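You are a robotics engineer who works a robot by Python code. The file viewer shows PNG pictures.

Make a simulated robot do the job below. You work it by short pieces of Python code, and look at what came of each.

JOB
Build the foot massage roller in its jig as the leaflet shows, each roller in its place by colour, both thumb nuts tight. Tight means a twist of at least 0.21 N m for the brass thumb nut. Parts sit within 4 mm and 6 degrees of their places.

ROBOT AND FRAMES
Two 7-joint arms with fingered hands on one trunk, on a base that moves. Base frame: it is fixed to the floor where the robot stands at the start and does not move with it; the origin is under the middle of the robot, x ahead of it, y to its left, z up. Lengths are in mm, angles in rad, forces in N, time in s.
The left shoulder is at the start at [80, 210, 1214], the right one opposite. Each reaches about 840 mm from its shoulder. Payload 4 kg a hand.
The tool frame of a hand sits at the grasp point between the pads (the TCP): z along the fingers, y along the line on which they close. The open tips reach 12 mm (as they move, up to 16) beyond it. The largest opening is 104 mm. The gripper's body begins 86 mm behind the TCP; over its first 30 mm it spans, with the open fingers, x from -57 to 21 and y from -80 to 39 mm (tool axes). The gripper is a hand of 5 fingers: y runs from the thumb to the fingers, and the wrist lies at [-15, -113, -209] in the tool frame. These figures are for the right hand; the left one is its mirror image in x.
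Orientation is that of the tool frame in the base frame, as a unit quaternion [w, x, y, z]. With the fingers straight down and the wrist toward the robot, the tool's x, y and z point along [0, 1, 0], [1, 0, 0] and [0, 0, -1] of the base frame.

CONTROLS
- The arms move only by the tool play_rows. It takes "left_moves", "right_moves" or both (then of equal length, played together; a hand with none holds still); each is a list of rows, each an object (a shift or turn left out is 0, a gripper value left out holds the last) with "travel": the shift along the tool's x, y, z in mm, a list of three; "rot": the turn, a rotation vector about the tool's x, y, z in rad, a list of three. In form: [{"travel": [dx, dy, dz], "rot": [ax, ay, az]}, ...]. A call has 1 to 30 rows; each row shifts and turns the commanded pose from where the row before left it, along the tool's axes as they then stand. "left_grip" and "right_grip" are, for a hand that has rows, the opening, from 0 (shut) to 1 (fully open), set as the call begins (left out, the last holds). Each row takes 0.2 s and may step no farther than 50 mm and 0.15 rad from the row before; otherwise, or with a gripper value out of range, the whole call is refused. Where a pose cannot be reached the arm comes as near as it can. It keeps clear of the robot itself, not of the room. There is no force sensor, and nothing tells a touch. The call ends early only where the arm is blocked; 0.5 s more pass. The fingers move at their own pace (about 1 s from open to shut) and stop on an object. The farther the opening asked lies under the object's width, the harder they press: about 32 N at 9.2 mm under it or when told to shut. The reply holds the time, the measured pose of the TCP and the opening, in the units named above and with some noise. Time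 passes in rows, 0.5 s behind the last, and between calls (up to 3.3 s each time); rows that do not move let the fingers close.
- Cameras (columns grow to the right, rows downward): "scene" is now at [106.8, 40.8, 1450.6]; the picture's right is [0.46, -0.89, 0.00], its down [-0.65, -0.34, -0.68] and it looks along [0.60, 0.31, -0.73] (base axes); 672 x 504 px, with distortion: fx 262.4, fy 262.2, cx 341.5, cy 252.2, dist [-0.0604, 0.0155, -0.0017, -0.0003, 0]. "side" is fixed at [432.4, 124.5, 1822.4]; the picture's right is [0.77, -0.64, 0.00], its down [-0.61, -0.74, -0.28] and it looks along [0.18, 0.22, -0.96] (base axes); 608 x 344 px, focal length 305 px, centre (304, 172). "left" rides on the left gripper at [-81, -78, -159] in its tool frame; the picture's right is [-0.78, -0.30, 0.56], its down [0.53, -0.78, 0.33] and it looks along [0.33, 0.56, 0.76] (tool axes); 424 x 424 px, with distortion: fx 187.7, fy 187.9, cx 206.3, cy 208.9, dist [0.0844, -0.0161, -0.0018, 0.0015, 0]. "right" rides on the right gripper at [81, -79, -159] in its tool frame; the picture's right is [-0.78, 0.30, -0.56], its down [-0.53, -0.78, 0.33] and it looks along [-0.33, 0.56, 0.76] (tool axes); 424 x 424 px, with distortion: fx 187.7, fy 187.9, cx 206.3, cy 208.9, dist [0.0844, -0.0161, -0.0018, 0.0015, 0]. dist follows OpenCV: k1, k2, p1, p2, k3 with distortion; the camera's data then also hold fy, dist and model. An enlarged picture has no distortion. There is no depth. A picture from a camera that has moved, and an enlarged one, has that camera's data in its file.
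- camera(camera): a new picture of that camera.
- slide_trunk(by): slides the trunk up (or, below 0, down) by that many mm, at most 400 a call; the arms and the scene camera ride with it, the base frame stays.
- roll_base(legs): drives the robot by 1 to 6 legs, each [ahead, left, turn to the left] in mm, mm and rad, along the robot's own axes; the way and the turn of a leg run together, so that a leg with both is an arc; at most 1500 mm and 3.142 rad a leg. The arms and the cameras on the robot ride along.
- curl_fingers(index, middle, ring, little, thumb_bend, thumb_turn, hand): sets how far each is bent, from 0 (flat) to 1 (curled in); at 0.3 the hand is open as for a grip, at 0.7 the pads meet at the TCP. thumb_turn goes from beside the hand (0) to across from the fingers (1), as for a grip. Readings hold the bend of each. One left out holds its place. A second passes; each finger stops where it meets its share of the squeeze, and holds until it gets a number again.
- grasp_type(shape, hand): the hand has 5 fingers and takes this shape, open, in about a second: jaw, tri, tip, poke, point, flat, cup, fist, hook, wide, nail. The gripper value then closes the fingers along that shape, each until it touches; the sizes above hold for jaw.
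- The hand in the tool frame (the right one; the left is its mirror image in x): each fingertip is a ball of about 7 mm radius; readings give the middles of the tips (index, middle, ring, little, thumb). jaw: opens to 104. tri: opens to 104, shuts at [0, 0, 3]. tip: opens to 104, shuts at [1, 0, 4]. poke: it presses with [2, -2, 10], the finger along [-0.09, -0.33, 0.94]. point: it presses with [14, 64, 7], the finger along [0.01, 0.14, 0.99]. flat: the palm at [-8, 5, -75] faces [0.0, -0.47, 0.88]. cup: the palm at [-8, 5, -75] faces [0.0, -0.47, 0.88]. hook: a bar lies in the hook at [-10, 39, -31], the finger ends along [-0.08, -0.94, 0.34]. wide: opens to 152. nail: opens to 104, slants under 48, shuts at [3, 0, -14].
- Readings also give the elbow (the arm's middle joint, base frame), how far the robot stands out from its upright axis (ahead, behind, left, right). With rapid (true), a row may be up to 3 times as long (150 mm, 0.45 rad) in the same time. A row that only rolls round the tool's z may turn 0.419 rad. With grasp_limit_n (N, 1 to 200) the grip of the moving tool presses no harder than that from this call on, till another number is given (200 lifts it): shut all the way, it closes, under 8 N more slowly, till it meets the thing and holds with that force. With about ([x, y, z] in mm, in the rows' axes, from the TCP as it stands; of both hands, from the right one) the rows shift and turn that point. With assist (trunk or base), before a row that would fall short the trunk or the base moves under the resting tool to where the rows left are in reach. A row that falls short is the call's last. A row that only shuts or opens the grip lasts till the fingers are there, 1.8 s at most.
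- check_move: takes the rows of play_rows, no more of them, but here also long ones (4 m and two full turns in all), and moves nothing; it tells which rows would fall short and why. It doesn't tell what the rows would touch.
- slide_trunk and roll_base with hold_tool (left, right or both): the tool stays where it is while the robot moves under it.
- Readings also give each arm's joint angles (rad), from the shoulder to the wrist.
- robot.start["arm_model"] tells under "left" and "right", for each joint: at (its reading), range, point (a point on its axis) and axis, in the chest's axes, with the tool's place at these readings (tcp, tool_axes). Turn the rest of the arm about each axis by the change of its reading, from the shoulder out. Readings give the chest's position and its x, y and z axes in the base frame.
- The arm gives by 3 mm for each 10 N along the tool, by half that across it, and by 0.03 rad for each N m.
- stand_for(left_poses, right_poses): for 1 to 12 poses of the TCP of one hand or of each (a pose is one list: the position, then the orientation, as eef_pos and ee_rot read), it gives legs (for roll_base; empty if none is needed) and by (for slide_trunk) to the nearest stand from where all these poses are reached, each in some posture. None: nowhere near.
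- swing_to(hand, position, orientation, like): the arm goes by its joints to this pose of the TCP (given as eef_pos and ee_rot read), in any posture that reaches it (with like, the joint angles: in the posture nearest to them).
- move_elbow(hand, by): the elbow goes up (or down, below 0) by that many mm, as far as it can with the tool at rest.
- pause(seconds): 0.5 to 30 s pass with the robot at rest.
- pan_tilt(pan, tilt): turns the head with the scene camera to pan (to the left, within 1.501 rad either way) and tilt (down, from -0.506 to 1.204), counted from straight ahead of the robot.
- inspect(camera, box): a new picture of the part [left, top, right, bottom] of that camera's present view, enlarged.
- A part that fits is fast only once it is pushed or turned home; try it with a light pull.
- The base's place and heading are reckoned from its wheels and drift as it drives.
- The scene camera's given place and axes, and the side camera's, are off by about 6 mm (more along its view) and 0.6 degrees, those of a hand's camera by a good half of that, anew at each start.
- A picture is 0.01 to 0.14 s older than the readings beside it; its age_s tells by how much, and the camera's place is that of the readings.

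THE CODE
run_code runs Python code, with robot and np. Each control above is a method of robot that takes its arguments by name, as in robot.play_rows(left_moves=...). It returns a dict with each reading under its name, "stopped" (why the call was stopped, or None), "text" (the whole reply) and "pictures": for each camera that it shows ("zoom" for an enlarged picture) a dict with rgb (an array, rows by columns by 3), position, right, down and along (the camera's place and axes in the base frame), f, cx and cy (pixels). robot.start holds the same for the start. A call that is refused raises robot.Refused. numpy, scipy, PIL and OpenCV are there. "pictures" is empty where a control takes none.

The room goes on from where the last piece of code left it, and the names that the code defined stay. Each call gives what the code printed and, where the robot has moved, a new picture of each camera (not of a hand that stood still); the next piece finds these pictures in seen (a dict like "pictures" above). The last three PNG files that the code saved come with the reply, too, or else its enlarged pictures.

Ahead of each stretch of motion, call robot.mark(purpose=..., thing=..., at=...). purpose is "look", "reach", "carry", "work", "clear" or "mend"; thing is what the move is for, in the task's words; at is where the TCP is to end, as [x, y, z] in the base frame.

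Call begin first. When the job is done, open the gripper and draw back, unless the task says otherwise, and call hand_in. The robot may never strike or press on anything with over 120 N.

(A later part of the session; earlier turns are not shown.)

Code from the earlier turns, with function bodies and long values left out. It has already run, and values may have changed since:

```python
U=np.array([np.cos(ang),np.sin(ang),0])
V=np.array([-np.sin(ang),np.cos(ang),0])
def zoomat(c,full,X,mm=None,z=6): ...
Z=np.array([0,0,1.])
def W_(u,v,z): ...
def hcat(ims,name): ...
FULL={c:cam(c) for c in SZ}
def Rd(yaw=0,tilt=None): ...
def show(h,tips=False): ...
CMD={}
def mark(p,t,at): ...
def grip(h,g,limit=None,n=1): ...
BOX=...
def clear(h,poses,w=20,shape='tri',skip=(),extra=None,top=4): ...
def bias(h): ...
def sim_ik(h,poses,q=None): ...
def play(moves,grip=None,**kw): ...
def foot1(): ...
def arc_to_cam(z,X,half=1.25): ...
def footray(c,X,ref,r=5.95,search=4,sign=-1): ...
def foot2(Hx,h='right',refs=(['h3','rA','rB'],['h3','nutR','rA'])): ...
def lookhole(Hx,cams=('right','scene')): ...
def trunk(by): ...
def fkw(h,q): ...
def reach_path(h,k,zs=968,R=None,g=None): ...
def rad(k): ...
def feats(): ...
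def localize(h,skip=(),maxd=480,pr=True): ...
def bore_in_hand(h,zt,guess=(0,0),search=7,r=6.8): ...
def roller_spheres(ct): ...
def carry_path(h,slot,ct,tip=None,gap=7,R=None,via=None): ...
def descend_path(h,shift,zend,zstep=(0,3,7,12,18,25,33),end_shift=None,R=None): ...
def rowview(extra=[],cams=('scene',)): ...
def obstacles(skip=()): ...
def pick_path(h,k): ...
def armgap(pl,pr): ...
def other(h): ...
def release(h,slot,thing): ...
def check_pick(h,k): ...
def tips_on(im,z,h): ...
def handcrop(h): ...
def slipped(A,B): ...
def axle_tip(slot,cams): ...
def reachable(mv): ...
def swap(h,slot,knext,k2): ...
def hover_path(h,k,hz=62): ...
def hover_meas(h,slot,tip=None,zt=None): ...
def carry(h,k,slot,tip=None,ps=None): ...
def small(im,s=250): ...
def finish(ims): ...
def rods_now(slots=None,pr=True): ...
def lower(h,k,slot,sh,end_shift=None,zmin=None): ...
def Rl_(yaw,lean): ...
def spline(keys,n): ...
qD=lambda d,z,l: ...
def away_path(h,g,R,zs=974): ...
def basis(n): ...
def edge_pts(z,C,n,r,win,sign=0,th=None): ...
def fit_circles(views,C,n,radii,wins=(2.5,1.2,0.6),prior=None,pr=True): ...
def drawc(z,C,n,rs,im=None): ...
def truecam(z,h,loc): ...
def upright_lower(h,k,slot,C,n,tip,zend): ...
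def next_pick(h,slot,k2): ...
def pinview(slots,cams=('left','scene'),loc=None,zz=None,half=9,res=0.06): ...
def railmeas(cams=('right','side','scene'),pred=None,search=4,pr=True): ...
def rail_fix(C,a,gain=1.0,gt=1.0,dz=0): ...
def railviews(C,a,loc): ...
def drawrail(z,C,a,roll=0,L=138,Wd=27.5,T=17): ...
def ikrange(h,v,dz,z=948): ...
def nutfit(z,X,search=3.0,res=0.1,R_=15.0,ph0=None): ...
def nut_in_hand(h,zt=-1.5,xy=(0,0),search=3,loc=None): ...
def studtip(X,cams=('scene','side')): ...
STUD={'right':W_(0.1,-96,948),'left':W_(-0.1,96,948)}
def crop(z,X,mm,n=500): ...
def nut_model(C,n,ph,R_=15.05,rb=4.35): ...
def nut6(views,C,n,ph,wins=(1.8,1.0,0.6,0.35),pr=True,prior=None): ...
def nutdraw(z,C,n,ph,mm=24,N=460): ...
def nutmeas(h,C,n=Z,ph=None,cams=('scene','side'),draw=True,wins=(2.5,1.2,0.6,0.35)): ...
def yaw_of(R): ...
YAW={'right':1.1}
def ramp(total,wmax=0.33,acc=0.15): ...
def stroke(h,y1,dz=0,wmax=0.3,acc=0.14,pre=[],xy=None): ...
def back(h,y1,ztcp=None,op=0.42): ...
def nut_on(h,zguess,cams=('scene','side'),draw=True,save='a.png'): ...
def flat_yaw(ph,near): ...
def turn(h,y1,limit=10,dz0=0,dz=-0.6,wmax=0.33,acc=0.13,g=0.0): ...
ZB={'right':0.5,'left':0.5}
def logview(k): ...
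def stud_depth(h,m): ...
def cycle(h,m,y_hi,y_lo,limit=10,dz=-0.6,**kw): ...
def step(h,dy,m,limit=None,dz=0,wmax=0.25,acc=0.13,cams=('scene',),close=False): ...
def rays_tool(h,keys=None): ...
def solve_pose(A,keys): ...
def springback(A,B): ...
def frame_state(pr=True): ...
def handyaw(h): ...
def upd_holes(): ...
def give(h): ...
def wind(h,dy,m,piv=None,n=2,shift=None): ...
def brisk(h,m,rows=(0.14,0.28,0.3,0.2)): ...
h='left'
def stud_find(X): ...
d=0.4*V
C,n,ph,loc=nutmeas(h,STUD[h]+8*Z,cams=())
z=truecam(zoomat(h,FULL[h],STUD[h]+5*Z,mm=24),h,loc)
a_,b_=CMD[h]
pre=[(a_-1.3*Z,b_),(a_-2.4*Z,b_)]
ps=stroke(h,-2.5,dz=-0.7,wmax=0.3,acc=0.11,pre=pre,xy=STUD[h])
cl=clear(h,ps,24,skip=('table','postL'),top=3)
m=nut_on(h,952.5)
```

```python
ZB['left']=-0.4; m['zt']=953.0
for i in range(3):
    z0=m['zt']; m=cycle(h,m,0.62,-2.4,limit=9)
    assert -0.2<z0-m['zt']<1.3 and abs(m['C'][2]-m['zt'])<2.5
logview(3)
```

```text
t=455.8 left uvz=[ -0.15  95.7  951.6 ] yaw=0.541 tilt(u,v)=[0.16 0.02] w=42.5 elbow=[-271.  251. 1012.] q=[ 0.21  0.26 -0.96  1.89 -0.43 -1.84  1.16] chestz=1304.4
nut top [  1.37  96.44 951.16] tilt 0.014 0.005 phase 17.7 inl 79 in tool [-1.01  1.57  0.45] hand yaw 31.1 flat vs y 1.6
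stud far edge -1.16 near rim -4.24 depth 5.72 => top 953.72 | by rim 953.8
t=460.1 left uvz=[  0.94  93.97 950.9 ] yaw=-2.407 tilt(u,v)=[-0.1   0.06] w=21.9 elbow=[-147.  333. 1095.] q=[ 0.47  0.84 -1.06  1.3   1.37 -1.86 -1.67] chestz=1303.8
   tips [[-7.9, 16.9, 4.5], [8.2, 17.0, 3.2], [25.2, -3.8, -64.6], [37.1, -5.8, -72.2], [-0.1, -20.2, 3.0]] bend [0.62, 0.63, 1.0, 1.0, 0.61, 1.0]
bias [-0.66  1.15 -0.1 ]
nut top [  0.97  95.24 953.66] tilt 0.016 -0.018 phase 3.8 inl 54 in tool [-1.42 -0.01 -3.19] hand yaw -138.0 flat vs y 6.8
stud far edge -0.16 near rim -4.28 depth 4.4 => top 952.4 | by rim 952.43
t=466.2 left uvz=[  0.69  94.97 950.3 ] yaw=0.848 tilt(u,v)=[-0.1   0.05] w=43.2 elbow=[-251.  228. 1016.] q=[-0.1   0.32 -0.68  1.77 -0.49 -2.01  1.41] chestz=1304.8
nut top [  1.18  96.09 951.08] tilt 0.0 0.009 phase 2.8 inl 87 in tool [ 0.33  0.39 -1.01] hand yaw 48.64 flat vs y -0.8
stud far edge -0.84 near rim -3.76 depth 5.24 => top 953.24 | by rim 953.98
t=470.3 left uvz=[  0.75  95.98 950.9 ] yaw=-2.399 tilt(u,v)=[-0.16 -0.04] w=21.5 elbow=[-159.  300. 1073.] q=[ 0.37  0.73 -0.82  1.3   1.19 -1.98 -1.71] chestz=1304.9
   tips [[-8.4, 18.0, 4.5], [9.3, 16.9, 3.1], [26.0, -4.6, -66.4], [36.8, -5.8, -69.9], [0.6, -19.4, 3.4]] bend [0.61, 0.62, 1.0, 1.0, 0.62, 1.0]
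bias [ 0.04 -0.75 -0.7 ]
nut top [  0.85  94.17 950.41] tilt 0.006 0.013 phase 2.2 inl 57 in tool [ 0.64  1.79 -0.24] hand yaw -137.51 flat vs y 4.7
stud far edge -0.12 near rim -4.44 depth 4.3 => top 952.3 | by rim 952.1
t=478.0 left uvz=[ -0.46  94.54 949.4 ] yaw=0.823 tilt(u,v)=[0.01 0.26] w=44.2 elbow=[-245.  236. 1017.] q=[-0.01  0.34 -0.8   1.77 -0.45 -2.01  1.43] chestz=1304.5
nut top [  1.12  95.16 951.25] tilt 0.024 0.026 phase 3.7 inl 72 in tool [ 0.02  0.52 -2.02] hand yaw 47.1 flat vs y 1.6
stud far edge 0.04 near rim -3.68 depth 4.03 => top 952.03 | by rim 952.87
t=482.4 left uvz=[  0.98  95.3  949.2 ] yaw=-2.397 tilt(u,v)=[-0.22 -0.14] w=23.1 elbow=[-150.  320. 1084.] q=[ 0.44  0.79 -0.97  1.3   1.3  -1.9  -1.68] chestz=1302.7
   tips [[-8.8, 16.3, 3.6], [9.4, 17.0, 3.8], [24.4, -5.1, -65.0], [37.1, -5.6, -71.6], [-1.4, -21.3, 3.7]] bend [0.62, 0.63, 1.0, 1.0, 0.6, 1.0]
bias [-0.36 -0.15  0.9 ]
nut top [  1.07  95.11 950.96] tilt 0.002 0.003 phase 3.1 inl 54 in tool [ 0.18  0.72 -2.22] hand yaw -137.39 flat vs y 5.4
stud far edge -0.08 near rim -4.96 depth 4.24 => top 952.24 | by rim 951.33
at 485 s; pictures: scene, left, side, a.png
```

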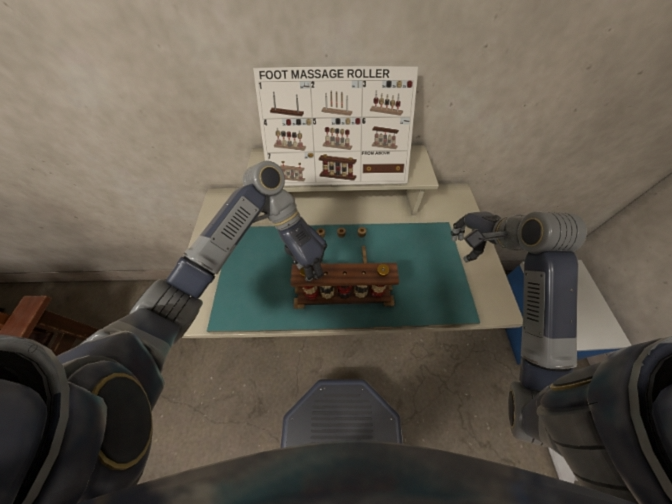

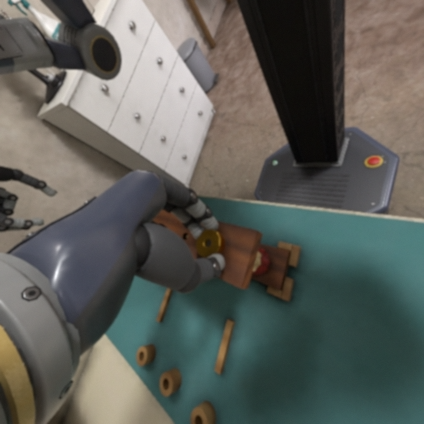

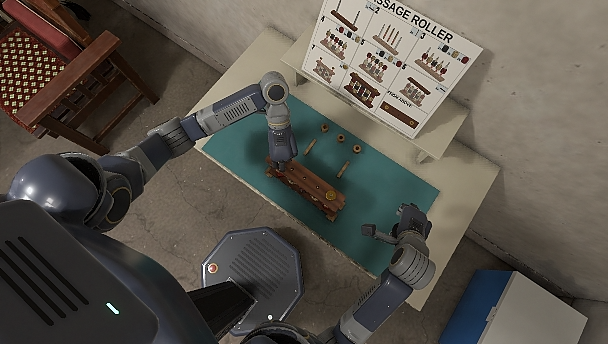

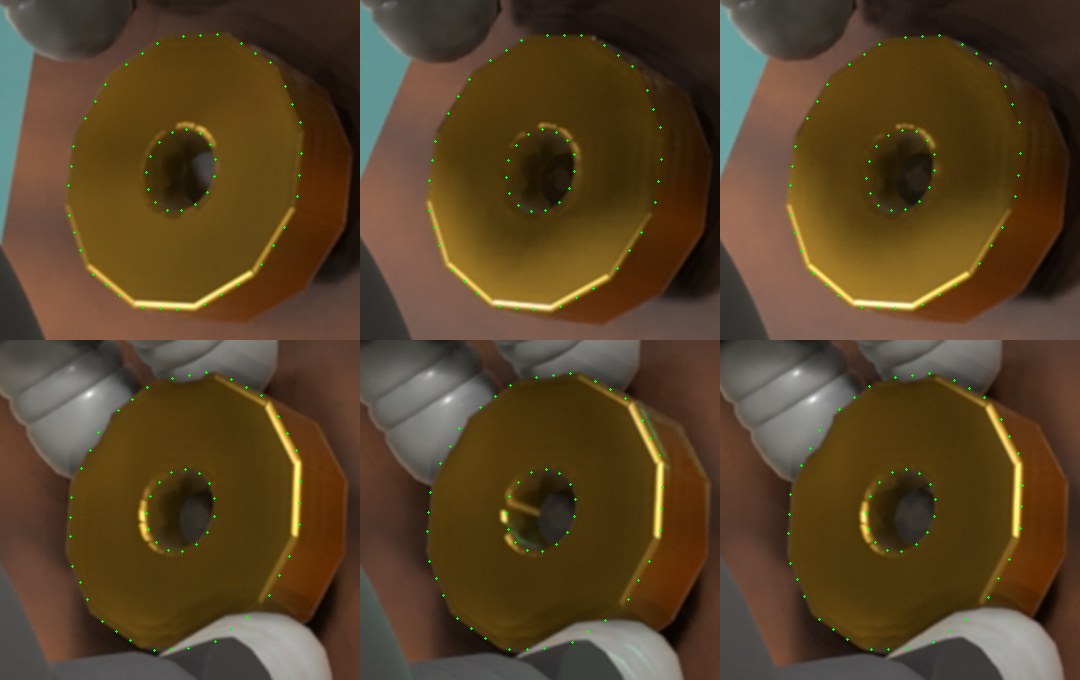

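```python
zt=951.2; ZB['left']=-0.2
for i in range(3):
    m['zt']=zt; y_=flat_yaw(m['ph'],0.62); m=cycle(h,m,0.62,-2.4,limit=9,dz=-0.5); zt-=(y_+2.4-0.08)/(2*np.pi)*1.25; print('reckoned',round(zt,2))
    assert abs(m['C'][2]-zt)<2.5 and np.linalg.norm((m['loc'][1].T@(m['C']-m['loc'][0]))[:2])<4
logview(3)
```

```text
t=488.7 left uvz=[  0.12  93.98 949.2 ] yaw=0.841 tilt(u,v)=[0. 0.] w=43.3 elbow=[-249.  232. 1018.] q=[-0.03  0.34 -0.77  1.77 -0.46 -2.02  1.44] chestz=1303.9
nut top [  1.23  95.96 949.97] tilt -0.002 0.012 phase 1.7 inl 86 in tool [-0.18  2.01 -0.43] hand yaw 48.26 flat vs y -1.5
stud far edge 0.32 near rim -4.0 depth 3.66 => top 951.66 | by rim 952.07
t=493.1 left uvz=[  0.76  96.4  949.6 ] yaw=-2.399 tilt(u,v)=[ 0.2  -0.12] w=21.3 elbow=[-158.  311. 1075.] q=[ 0.41  0.76 -0.9   1.31  1.24 -1.94 -1.7 ] chestz=1304.1
   tips [[-8.7, 17.6, 3.8], [8.8, 16.9, 2.9], [24.9, -6.0, -64.5], [36.8, -4.5, -69.7], [-0.9, -20.2, 3.4]] bend [0.62, 0.63, 1.0, 1.0, 0.61, 1.0]
bias [ 0.14 -1.15 -0.3 ]
nut top [  2.27  94.51 949.42] tilt 0.014 0.011 phase 27.4 inl 55 in tool [ 2.11  0.61 -1.11] hand yaw -137.58 flat vs y -0.0
stud far edge 0.96 near rim -4.4 depth 2.81 => top 950.81 | by rim 950.68
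reckoned 950.57
t=501.0 left uvz=[ -0.5   94.76 951.5 ] yaw=0.738 tilt(u,v)=[0.41 0.02] w=42.7 elbow=[-246.  249. 1018.] q=[ 0.13  0.35 -0.95  1.81 -0.41 -1.98  1.4 ] chestz=1305.2
nut top [  1.24  95.88 949.42] tilt 0.007 0.013 phase 24.9 inl 82 in tool [-0.44  1.7   2.29] hand yaw 42.28 flat vs y -2.4
stud far edge 0.96 near rim -4.16 depth 2.83 => top 950.83 | by rim 951.02
t=505.1 left uvz=[  0.13  96.36 950.1 ] yaw=-2.404 tilt(u,v)=[-0.35  0.08] w=19.9 elbow=[-147.  329. 1098.] q=[ 0.47  0.83 -1.06  1.3   1.37 -1.86 -1.67] chestz=1304.4
   tips [[-9.2, 15.6, 3.1], [9.0, 17.8, 4.1], [25.3, -5.1, -65.7], [37.3, -6.6, -70.8], [0.3, -20.2, 3.0]] bend [0.63, 0.62, 1.0, 1.0, 0.62, 1.0]
bias [ 0.74 -0.95 -1.43]
nut top [  1.29  95.83 947.67] tilt 0.015 0.016 phase 24.8 inl 48 in tool [1.81 0.33 1.41] hand yaw -137.69 flat vs y -2.5
stud far edge 1.52 near rim -4.24 depth 2.05 => top 950.05 | by rim 950.13
reckoned 949.96
t=513.0 left uvz=[ -0.68  94.5  949.4 ] yaw=0.698 tilt(u,v)=[0.16 0.04] w=43.4 elbow=[-241.  261. 1018.] q=[ 0.22  0.37 -1.07  1.83 -0.36 -1.97  1.4 ] chestz=1304.3
nut top [  1.24  95.82 948.9 ] tilt 0.002 0.013 phase 23.8 inl 83 in tool [-1.02  1.44  0.29] hand yaw 40.1 flat vs y -1.3
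stud far edge 1.44 near rim -4.28 depth 2.15 => top 950.15 | by rim 950.18
t=517.5 left uvz=[  0.49  96.57 949.9 ] yaw=-2.399 tilt(u,v)=[-0.12 -0.2 ] w=20.3 elbow=[-146.  338. 1100.] q=[ 0.49  0.85 -1.1   1.3   1.4  -1.84 -1.67] chestz=1303.2
   tips [[-8.3, 14.7, 5.6], [8.5, 17.4, 2.9], [24.6, -4.2, -65.5], [37.2, -5.5, -70.6], [-0.7, -19.7, 2.3]] bend [0.63, 0.63, 1.0, 1.0, 0.6, 1.0]
bias [ 0.44 -1.25 -1.84]
nut top [  0.65  94.41 949.52] tilt 0.016 0.01 phase 25.1 inl 56 in tool [1.87 1.52 0.09] hand yaw -137.49 flat vs y -2.4
stud far edge 1.6 near rim -4.2 depth 1.94 => top 949.94 | by rim 950.08
reckoned 949.36
at 521 s; pictures: scene, side, a.png
```

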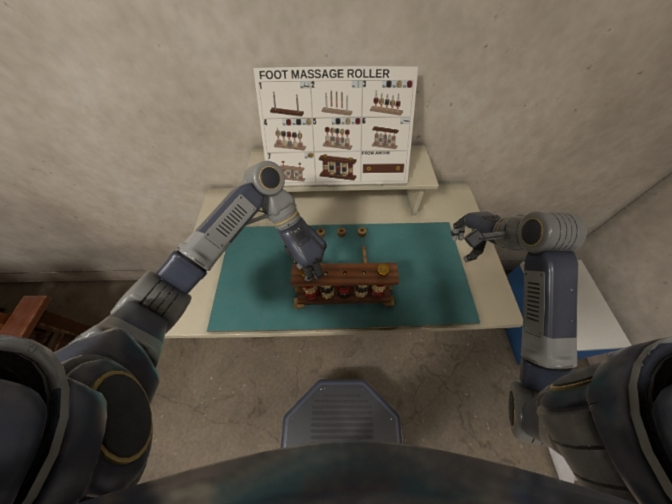

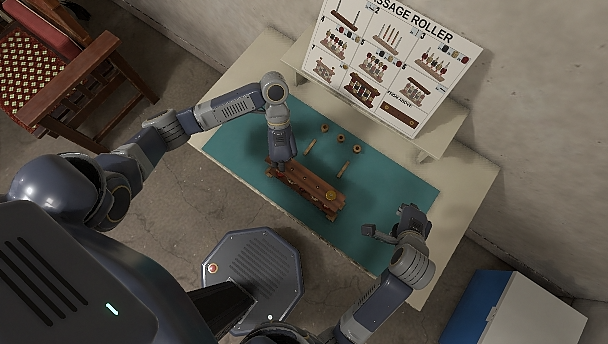

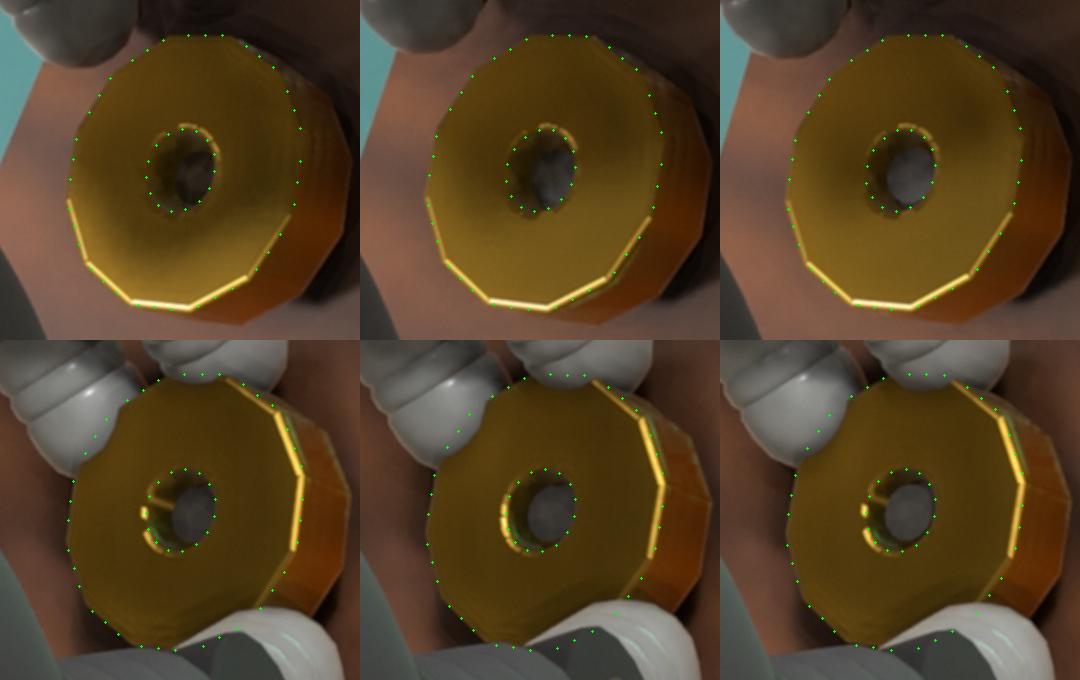

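```python
zt=949.45; ZB['left']=-0.9
m['zt']=zt; y_=flat_yaw(m['ph'],0.62); m=cycle(h,m,0.62,-2.3,limit=9,dz=-0.4); zt-=(y_+2.3-0.05)/(2*np.pi)*1.25; print('reckoned',round(zt,2))
logview(2)
```

```text
t=524.7 left uvz=[  1.34  94.69 949.3 ] yaw=0.701 tilt(u,v)=[ 0.35 -0.09] w=42.9 elbow=[-240.  260. 1019.] q=[ 0.23  0.37 -1.07  1.83 -0.35 -1.96  1.4 ] chestz=1302.7
nut top [  1.31  95.71 948.54] tilt -0.001 0.015 phase 24.2 inl 80 in tool [0.77 0.23 1.78] hand yaw 40.14 flat vs y -0.9
stud far edge 1.92 near rim -4.08 depth 1.5 => top 949.5 | by rim 949.81
t=528.6 left uvz=[  0.68  96.11 949.  ] yaw=-2.306 tilt(u,v)=[0. 0.] w=19.6 elbow=[-151.  346. 1103.] q=[ 0.54  0.85 -1.14  1.34  1.42 -1.77 -1.59] chestz=1304.4
   tips [[-8.9, 15.9, 5.1], [8.7, 17.3, 3.8], [24.9, -3.7, -66.3], [36.7, -4.6, -71.2], [-1.0, -20.1, 2.9]] bend [0.62, 0.62, 1.0, 1.0, 0.61, 1.0]
bias [ 0.14 -0.85 -2.05]
nut top [  1.44  94.98 948.24] tilt 0.012 0.018 phase 2.1 inl 49 in tool [0.59 1.09 0.39] hand yaw -132.17 flat vs y -0.7
stud far edge 2.44 near rim -3.8 depth 0.77 => top 948.77 | by rim 949.46
reckoned 948.86
at 529 s; pictures: scene, left, side, a.png
```

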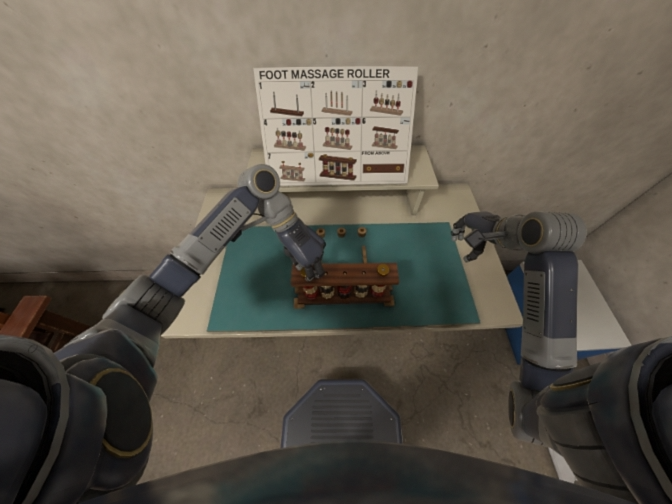

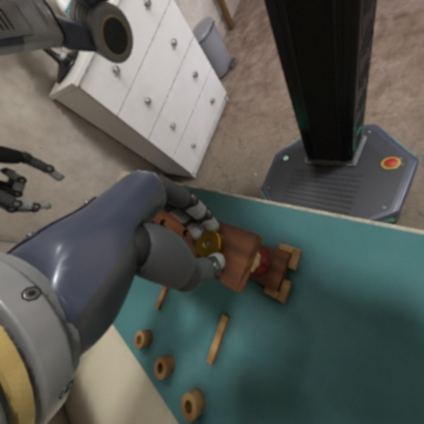

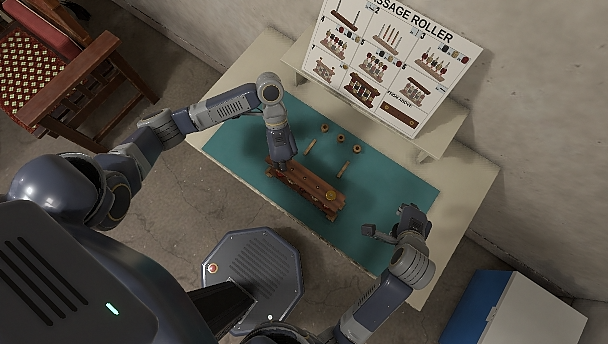

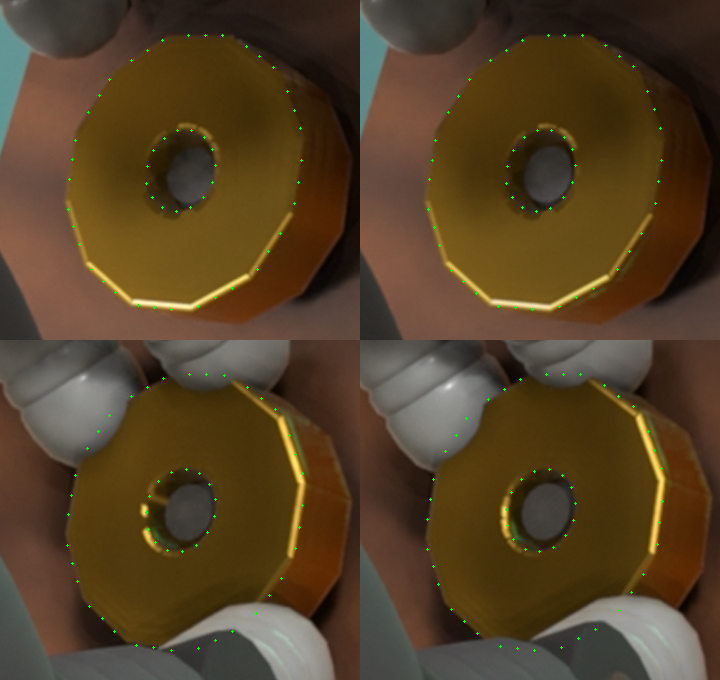

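```python
BOX['toprail']=(-28.5,29,-137,136,917,933.6); STUD['left']=W_(1.2,95.3,948)
a_,b_=CMD[h]; y1=flat_yaw(m['ph'],0.62)
ps=stroke(h,y1,dz=945.2-a_[2],wmax=0.40,acc=0.17,xy=STUD[h]); assert reachable({h:ps}) and clear(h,ps,44,skip=('table','postL'),top=1)[0][1][0]>0.5
mark('work','left thumb nut',ps[-1][0]); play({h:[(a_,b_)]*2+ps},{h:0.42}); YAW[h]=y1; show(h)
gf=give(h); m0=nut_on(h,948.8,draw=False); m0['zt'],_=stud_depth(h,m0); m0['zt']=948.8
m=step(h,-0.79,m0,9,close=True); g=give(h); hcat([m0['ims'][0],m['ims'][0]],'a.png')
```

```text
t=533.2 left uvz=[  0.86  93.68 945.5 ] yaw=0.817 tilt(u,v)=[-0.21 -0.14] w=43.1 elbow=[-241.  246. 1018.] q=[ 0.07  0.36 -0.89  1.77 -0.41 -2.01  1.46] chestz=1303.8
   holes [[0.87, 47.04], [-0.59, -48.96]] 3
   give: shift [-1.72 -1.34 -0.31] rot mrad [4.5 2.3 3.7] sd [1.3 1.  0.7] 4 q [0.068, 0.36, -0.892, 1.772, -0.405, -2.012, 1.459]
nut top [  1.    95.63 948.01] tilt -0.003 0.012 phase 0.7 inl 84 in tool [ 2.02  1.43 -2.72] hand yaw 46.87 flat vs y -1.1
stud far edge 2.44 near rim -3.88 depth 0.77 => top 948.77 | by rim 949.34
t=536.4 left uvz=[  0.15  96.45 946.8 ] yaw=0.032 tilt(u,v)=[0.18 0.14] w=20.4 elbow=[-340.  241.  999.] q=[ 0.44  0.04 -0.92  2.01 -0.29 -1.47  0.5 ] chestz=1303.7
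   tips [[-9.9, 17.6, 4.3], [8.9, 16.5, 4.1], [25.1, -3.9, -65.4], [37.1, -5.0, -70.5], [-2.2, -19.6, 3.5]] bend [0.62, 0.62, 1.0, 1.0, 0.62, 1.0]
nut top [  0.89  95.43 948.1 ] tilt 0.004 0.011 phase 24.6 inl 66 in tool [-2.23  1.47 -1.37] hand yaw 1.86 flat vs y 7.7
stud far edge 2.72 near rim -3.8 depth 0.38 => top 948.38 | by rim 949.06
  commanded 1.81 hand 1.86 nut phase change -6.2 (free would be 14.7 )
   holes [[1.0, 47.09], [-0.32, -48.91]] 3
   give: shift [ 2.48 -1.53 -1.52] rot mrad [-1.9  2.7 -0.5] sd [0.6 0.4 0.3] 6 q [0.438, 0.045, -0.923, 2.007, -0.291, -1.471, 0.503]
at 536 s; pictures: scene, left, side, a.png
```

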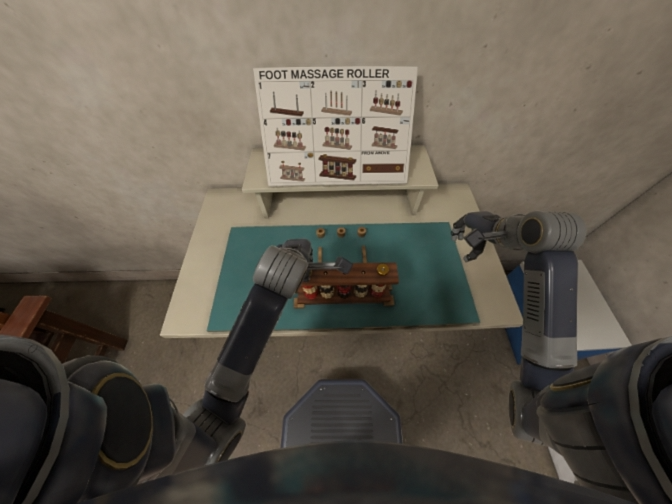

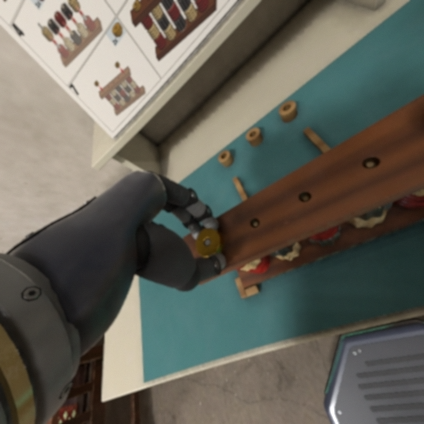

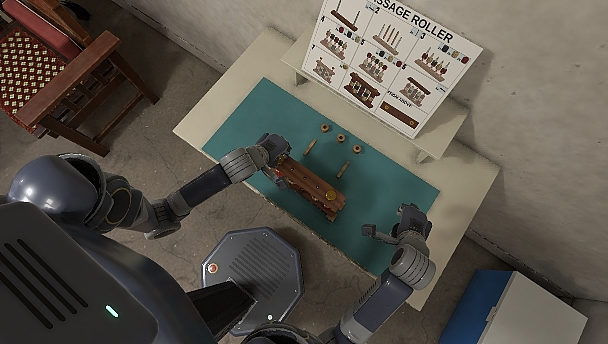

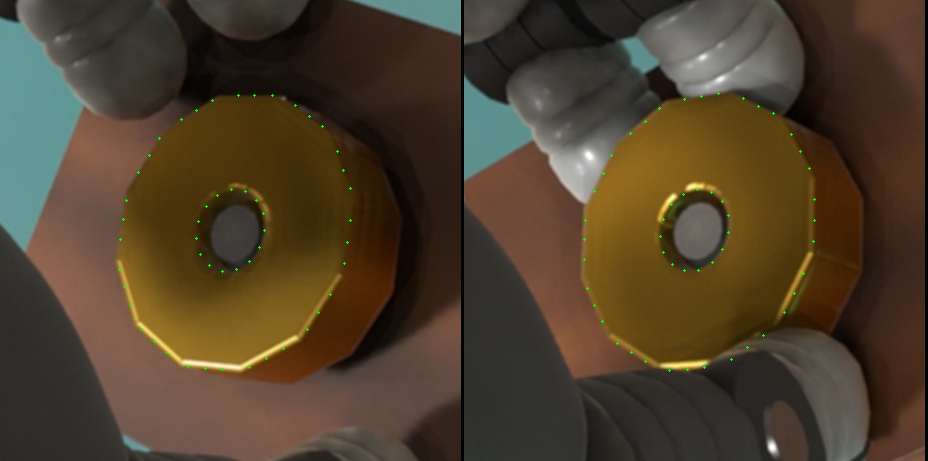

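```python
m0=m; m['zt']=948.6; m=step(h,-0.35,m0); g=give(h); hcat([m0['ims'][0],m['ims'][0]],'a.png')
```

```text
t=537.6 left uvz=[  0.64  96.74 946.2 ] yaw=-0.321 tilt(u,v)=[0.1  0.05] w=20.6 elbow=[-347.  233. 1004.] q=[ 0.53  0.02 -0.83  2.02  0.   -1.39  0.02] chestz=1303.2
   tips [[-9.9, 17.6, 4.3], [8.8, 15.4, 3.3], [24.6, -4.7, -64.8], [37.1, -5.0, -70.5], [-1.2, -19.3, 3.1]] bend [0.61, 0.63, 1.0, 1.0, 0.62, 1.0]
nut top [  1.21  95.44 948.3 ] tilt 0.002 -0.007 phase 12.8 inl 63 in tool [-0.76  1.01 -1.17] hand yaw -18.36 flat vs y -13.9
stud far edge 2.6 near rim -3.96 depth 0.55 => top 948.55 | by rim 949.02
  commanded -18.24 hand -18.36 nut phase change -11.8 (free would be 9.9 )
   holes [[0.92, 46.95], [-0.55, -49.05]] 3
   give: shift [ 0.74 -1.24 -2.06] rot mrad [-1.8  0.4  1.7] sd [0.6 0.3 0.3] 6 q [0.527, 0.019, -0.834, 2.025, 0.0, -1.389, 0.016]
at 538 s; pictures: scene, left, side, a.png
```

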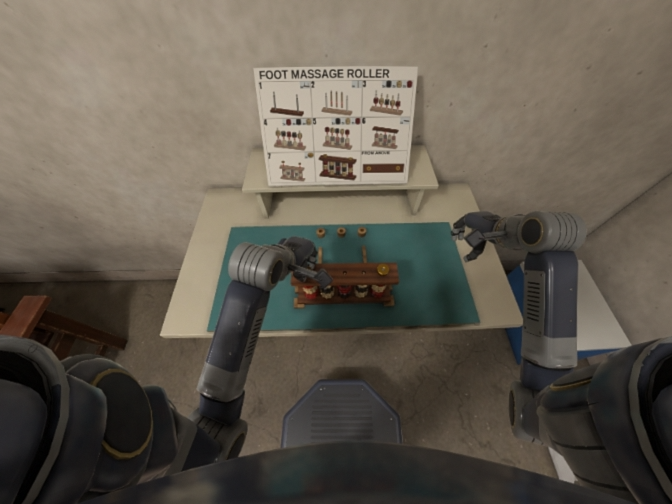

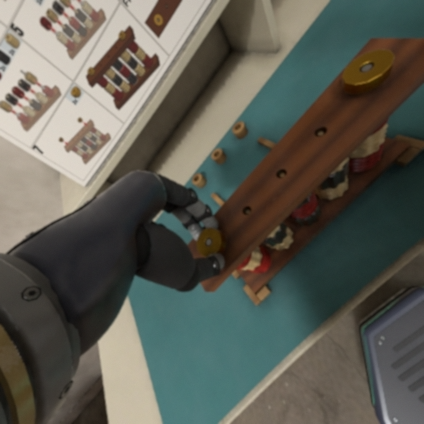

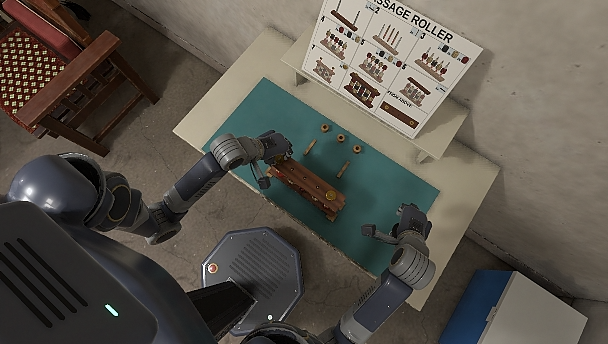

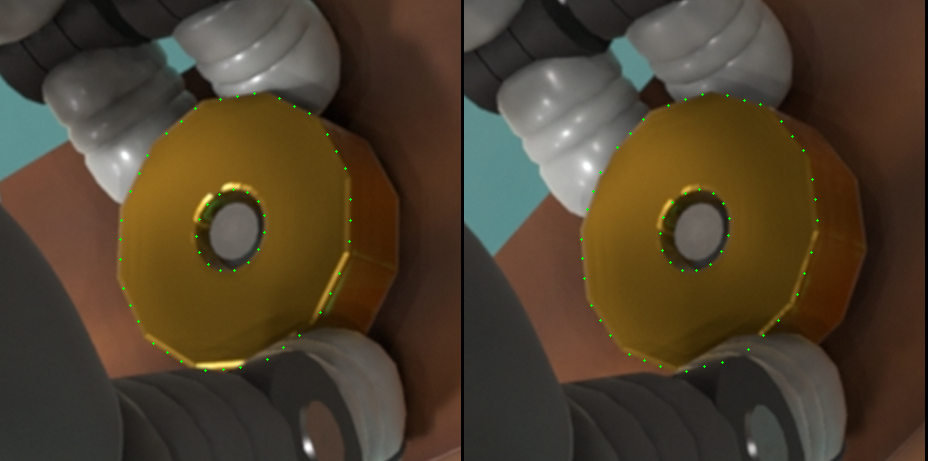

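```python
back(h,flat_yaw(m['ph'],0.5),ztcp=945.0)
gf=give(h); m0=nut_on(h,948.6,draw=False); m0['zt']=948.6
t_=m0['loc'][1].T@(m0['C']-m0['loc'][0]); assert abs(t_[0])<2.6 and abs(t_[1])<3.5
grip(h,0.16,26); show(h,True)
m=brisk(h,m0); print('give change',(m['g'][0]-gf[0]).round(2),(m['g'][1]-gf[1]).round(1))
```

```text
t=540.3 left uvz=[  0.04  95.65 944.3 ] yaw=0.485 tilt(u,v)=[0.39 0.13] w=42.4 elbow=[-286.  248. 1009.] q=[ 0.22  0.21 -0.94  1.9  -0.45 -1.77  1.09] chestz=1303.0
   holes [[0.53, 47.08], [-0.5, -48.92]] 2
   give: shift [ 1.53 -1.77 -0.59] rot mrad [-7.  -1.4 -2. ] sd [0.7 0.7 0.4] 5 q [0.22, 0.209, -0.939, 1.901, -0.454, -1.768, 1.093]
nut top [  0.67  95.46 948.11] tilt -0.011 0.011 phase 12.8 inl 91 in tool [-1.16  1.29 -2.82] hand yaw 27.87 flat vs y -0.0
t=541.4 left uvz=[  1.2   94.93 944.6 ] yaw=0.482 tilt(u,v)=[0.23 0.11] w=23.2 elbow=[-286.  248. 1009.] q=[ 0.22  0.21 -0.94  1.9  -0.45 -1.76  1.09] chestz=1303.0
   tips [[-9.2, 17.8, 3.7], [10.1, 16.6, 1.9], [25.1, -7.5, -59.7], [35.5, -7.1, -66.6], [-0.1, -17.5, 1.9]] bend [0.62, 0.64, 0.98, 0.99, 0.61, 1.0]
t=542.7 left uvz=[  0.2   94.68 945.2 ] yaw=-0.436 tilt(u,v)=[-0.16 -0.2 ] w=21.4 elbow=[-344.  232. 1006.] q=[ 0.52  0.02 -0.78  2.02  0.11 -1.39 -0.13] chestz=1303.0
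   tips [[-8.6, 16.2, 3.7], [10.1, 18.1, 3.5], [25.7, -4.8, -66.3], [37.4, -5.7, -69.5], [-6.9, -16.5, 1.7]] bend [0.63, 0.64, 1.0, 1.0, 0.62, 0.99]
   holes [[1.06, 47.19], [-0.27, -48.81]] 3
   give: shift [-0.44 -1.59 -1.56] rot mrad [ 1.8 -4.5  1.3] sd [0.8 0.4 0.5] 5 q [0.524, 0.024, -0.78, 2.018, 0.108, -1.393, -0.126]
nut top [  1.19  95.39 947.89] tilt 0.001 0.032 phase 24.8 inl 130 in tool [ 0.59  1.42 -1.57] hand yaw -24.98 flat vs y 4.8
stud far edge 2.84 near rim -3.76 depth 0.22 => top 948.22 | by rim 948.96
   turned 52.7 nut phase change 12.0
give change [-1.96  0.18 -0.97] [ 8.8 -3.1  3.3]
at 543 s; pictures: scene, left, side, a.png
```

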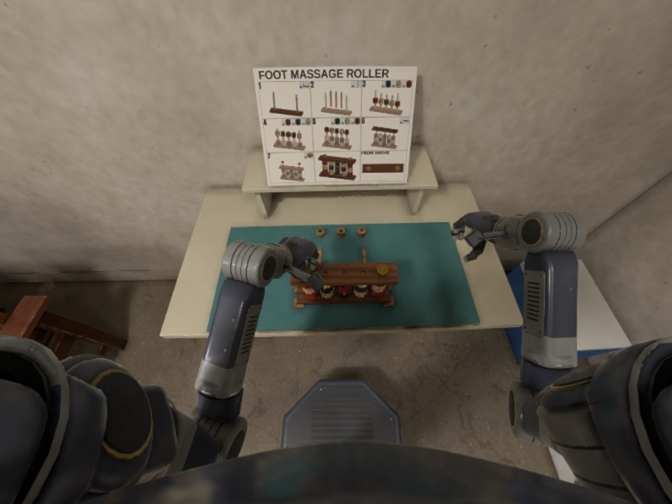

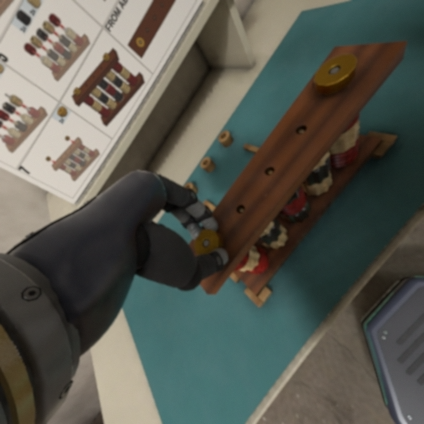

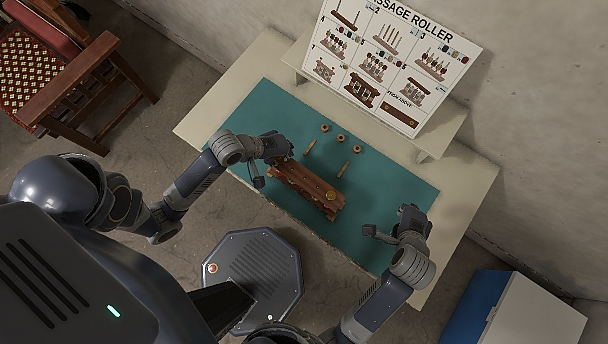

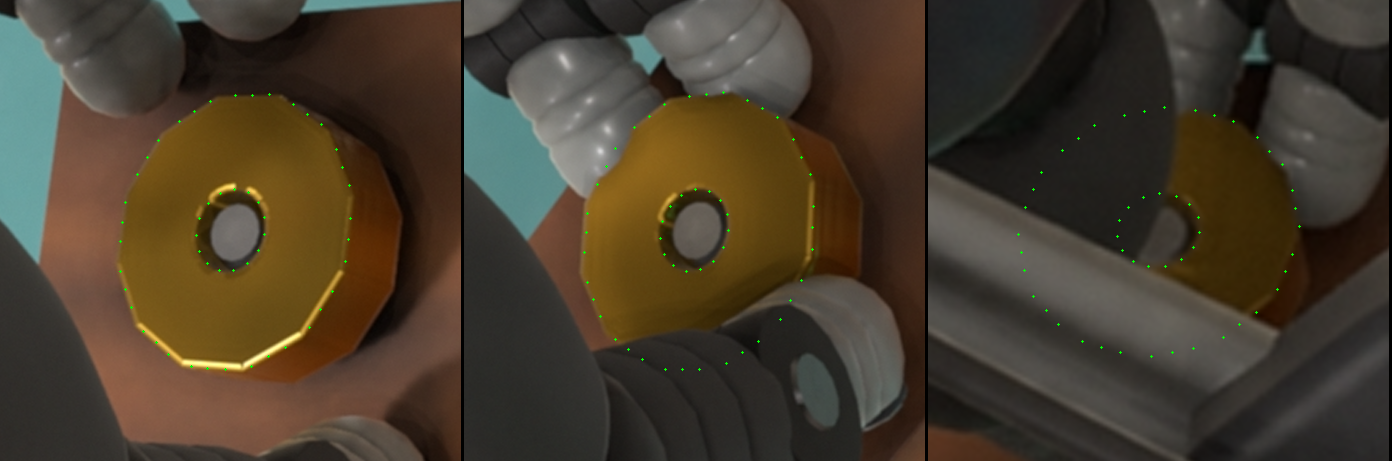

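```python
def regrip(h,m,near,xoff,ztcp,op=0.42):
    a,b=CMD[h]; y1=flat_yaw(m['ph'],near); ym=y1-0.45
    tg=STUD[h]+Rd(ym)@np.array([-xoff,0,0])
    ps=stroke(h,y1,dz=ztcp-a[2],wmax=0.40,acc=0.17,xy=tg); assert reachable({h:ps}) and clear(h,ps,44,skip=('table','postL','postR','nutRon') if h=='right' else ('table','postL'),top=1)[0][1][0]>0
    mark('work',h+' thumb nut',ps[-1][0]); play({h:[(a,b)]*2+ps},{h:op}); YAW[h]=y1; show(h)
    gf=give(h); m0=nut_on(h,948.6,draw=False); m0['zt'],_=stud_depth(h,m0); m0['g']=gf; return m0
m0=regrip(h,m,0.55,-2.5,945.3)
t_=m0['loc'][1].T@(m0['C']-m0['loc'][0]); assert -5<t_[0]<0.5 and abs(t_[1])<3.5
grip(h,0.15,28); show(h,True)
m=brisk(h,m0); print('give change',(m['g'][0]-m0['g'][0]).round(2),(m['g'][1]-m0['g'][1]).round(1))
```

```text
t=545.3 left uvz=[  0.54  97.9  947.2 ] yaw=0.694 tilt(u,v)=[-0.07  0.32] w=43.9 elbow=[-259.  248. 1014.] q=[ 0.14  0.3  -0.92  1.83 -0.44 -1.92  1.32] chestz=1304.7
   holes [[0.89, 47.09], [-0.55, -48.91]] 2
   give: shift [ 0.65  0.21 -2.01] rot mrad [-3.6  5.9  3.8] sd [1.2 0.9 0.7] 4 q [0.138, 0.3, -0.923, 1.827, -0.438, -1.923, 1.319]
nut top [  0.86  95.47 948.31] tilt 0.002 0.013 phase 25.9 inl 81 in tool [-2.58 -1.33 -0.99] hand yaw 39.67 flat vs y 1.3
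stud far edge 2.48 near rim -3.84 depth 0.73 => top 948.73 | by rim 949.37
t=546.6 left uvz=[ -0.89  96.83 945.3 ] yaw=0.692 tilt(u,v)=[0.03 0.25] w=21.4 elbow=[-259.  248. 1014.] q=[ 0.13  0.3  -0.92  1.83 -0.44 -1.93  1.32] chestz=1304.7
   tips [[-9.6, 18.2, 3.6], [10.3, 14.8, 1.9], [24.8, -6.9, -60.8], [35.7, -7.5, -67.7], [-0.8, -17.6, 2.2]] bend [0.61, 0.66, 0.99, 1.0, 0.61, 1.0]
t=548.0 left uvz=[  2.88 102.87 945.4 ] yaw=-0.216 tilt(u,v)=[0.43 0.4 ] w=19.2 elbow=[-352.  233. 1006.] q=[ 0.51  0.   -0.84  2.03 -0.09 -1.39  0.13] chestz=1304.5
   tips [[-8.9, 18.5, 4.5], [8.9, 11.9, 1.2], [24.8, -4.0, -65.8], [37.1, -6.5, -70.6], [3.6, -15.5, 2.3]] bend [0.61, 0.69, 1.0, 1.0, 0.63, 1.0]
   holes [[0.85, 46.93], [-0.58, -49.07]] 3
   give: shift [ 6.    0.11 -0.69] rot mrad [-5.2  8.7 -7.4] sd [0.6 0.3 0.3] 6 q [0.511, 0.003, -0.843, 2.03, -0.093, -1.388, 0.129]
nut top [  0.85  95.18 948.26] tilt -0.011 0.021 phase 23.3 inl 146 in tool [-8.35  0.65 -2.46] hand yaw -12.44 flat vs y -9.3
stud far edge 2.72 near rim -4.0 depth 0.4 => top 948.4 | by rim 948.83
   turned 52.7 nut phase change -2.68
give change [ 5.36 -0.1   1.32] [ -1.5   2.8 -11.2]
at 548 s; pictures: scene, left, side, a.png
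```

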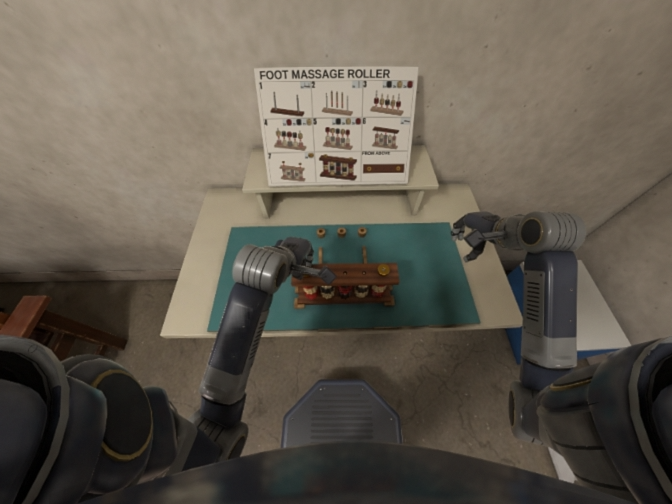

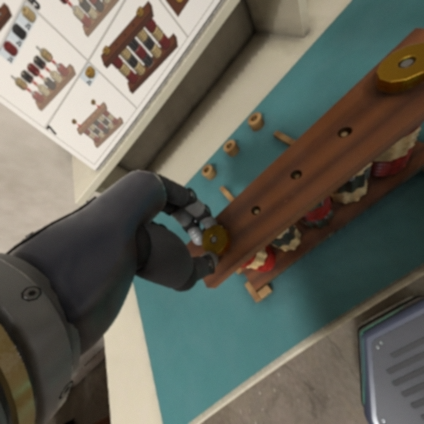

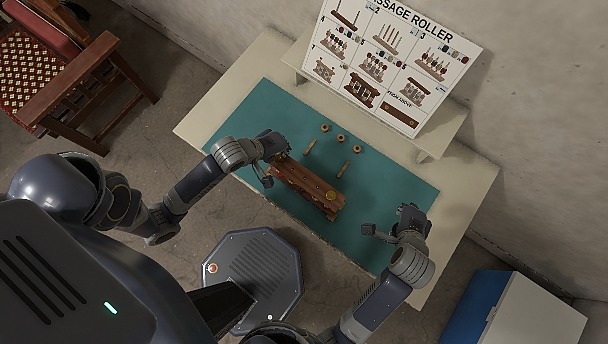

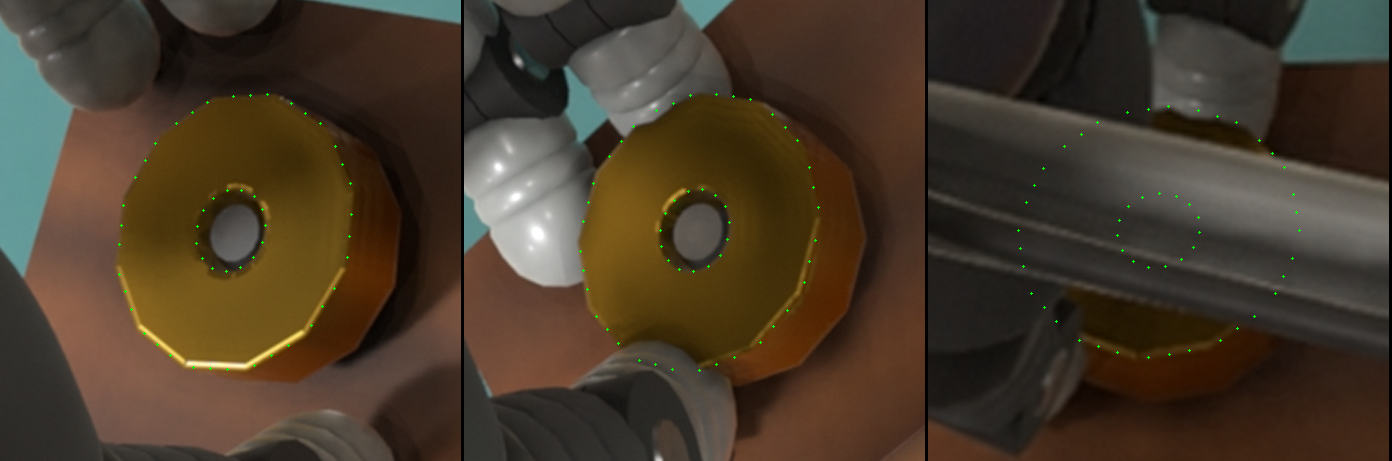

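```python
g1=m['g']; mark('work','left thumb nut',CMD[h][0]); grip(h,0.46); show(h,True); g2=give(h)
print('spring back',(g2[0]-g1[0]).round(2),(g2[1]-g1[1]).round(1),((g2[2]-g1[2])*1000).round(0))
m0=m; m=nut_on(h,948.6,draw=False); m['zt'],_=stud_depth(h,m); hcat([m0['ims'][0]]+m['ims'][:2],'a.png')
```

```text
t=549.6 left uvz=[  0.79  98.46 946.5 ] yaw=-0.225 tilt(u,v)=[ 0.16 -0.04] w=48.0 elbow=[-352.  233. 1006.] q=[ 0.51  0.   -0.84  2.03 -0.09 -1.39  0.13] chestz=1303.8
   tips [[-8.8, 31.3, 4.5], [9.0, 30.9, 3.4], [25.1, -6.8, -55.6], [36.2, -7.8, -62.8], [-0.1, -31.5, 3.6]] bend [0.52, 0.51, 0.96, 0.97, 0.52, 1.0]
   holes [[0.3, 46.94], [-0.83, -49.06]] 3
   give: shift [ 1.56 -1.37 -1.71] rot mrad [-2.7 -1.5 -0.8] sd [0.6 0.3 0.3] 6 q [0.506, 0.003, -0.845, 2.03, -0.086, -1.388, 0.131]
spring back [-4.45 -1.47 -1.03] [  2.5 -10.2   6.6] [-5.  0. -2.  0.  7.  0.  2.]
nut top [  0.03  95.04 948.62] tilt 0.006 0.021 phase 23.5 inl 181 in tool [-4.23  1.34 -1.66] hand yaw -12.84 flat vs y -8.6
stud far edge 2.56 near rim -3.88 depth 0.61 => top 948.61 | by rim 949.2
at 550 s; pictures: scene, left, side, a.png
```

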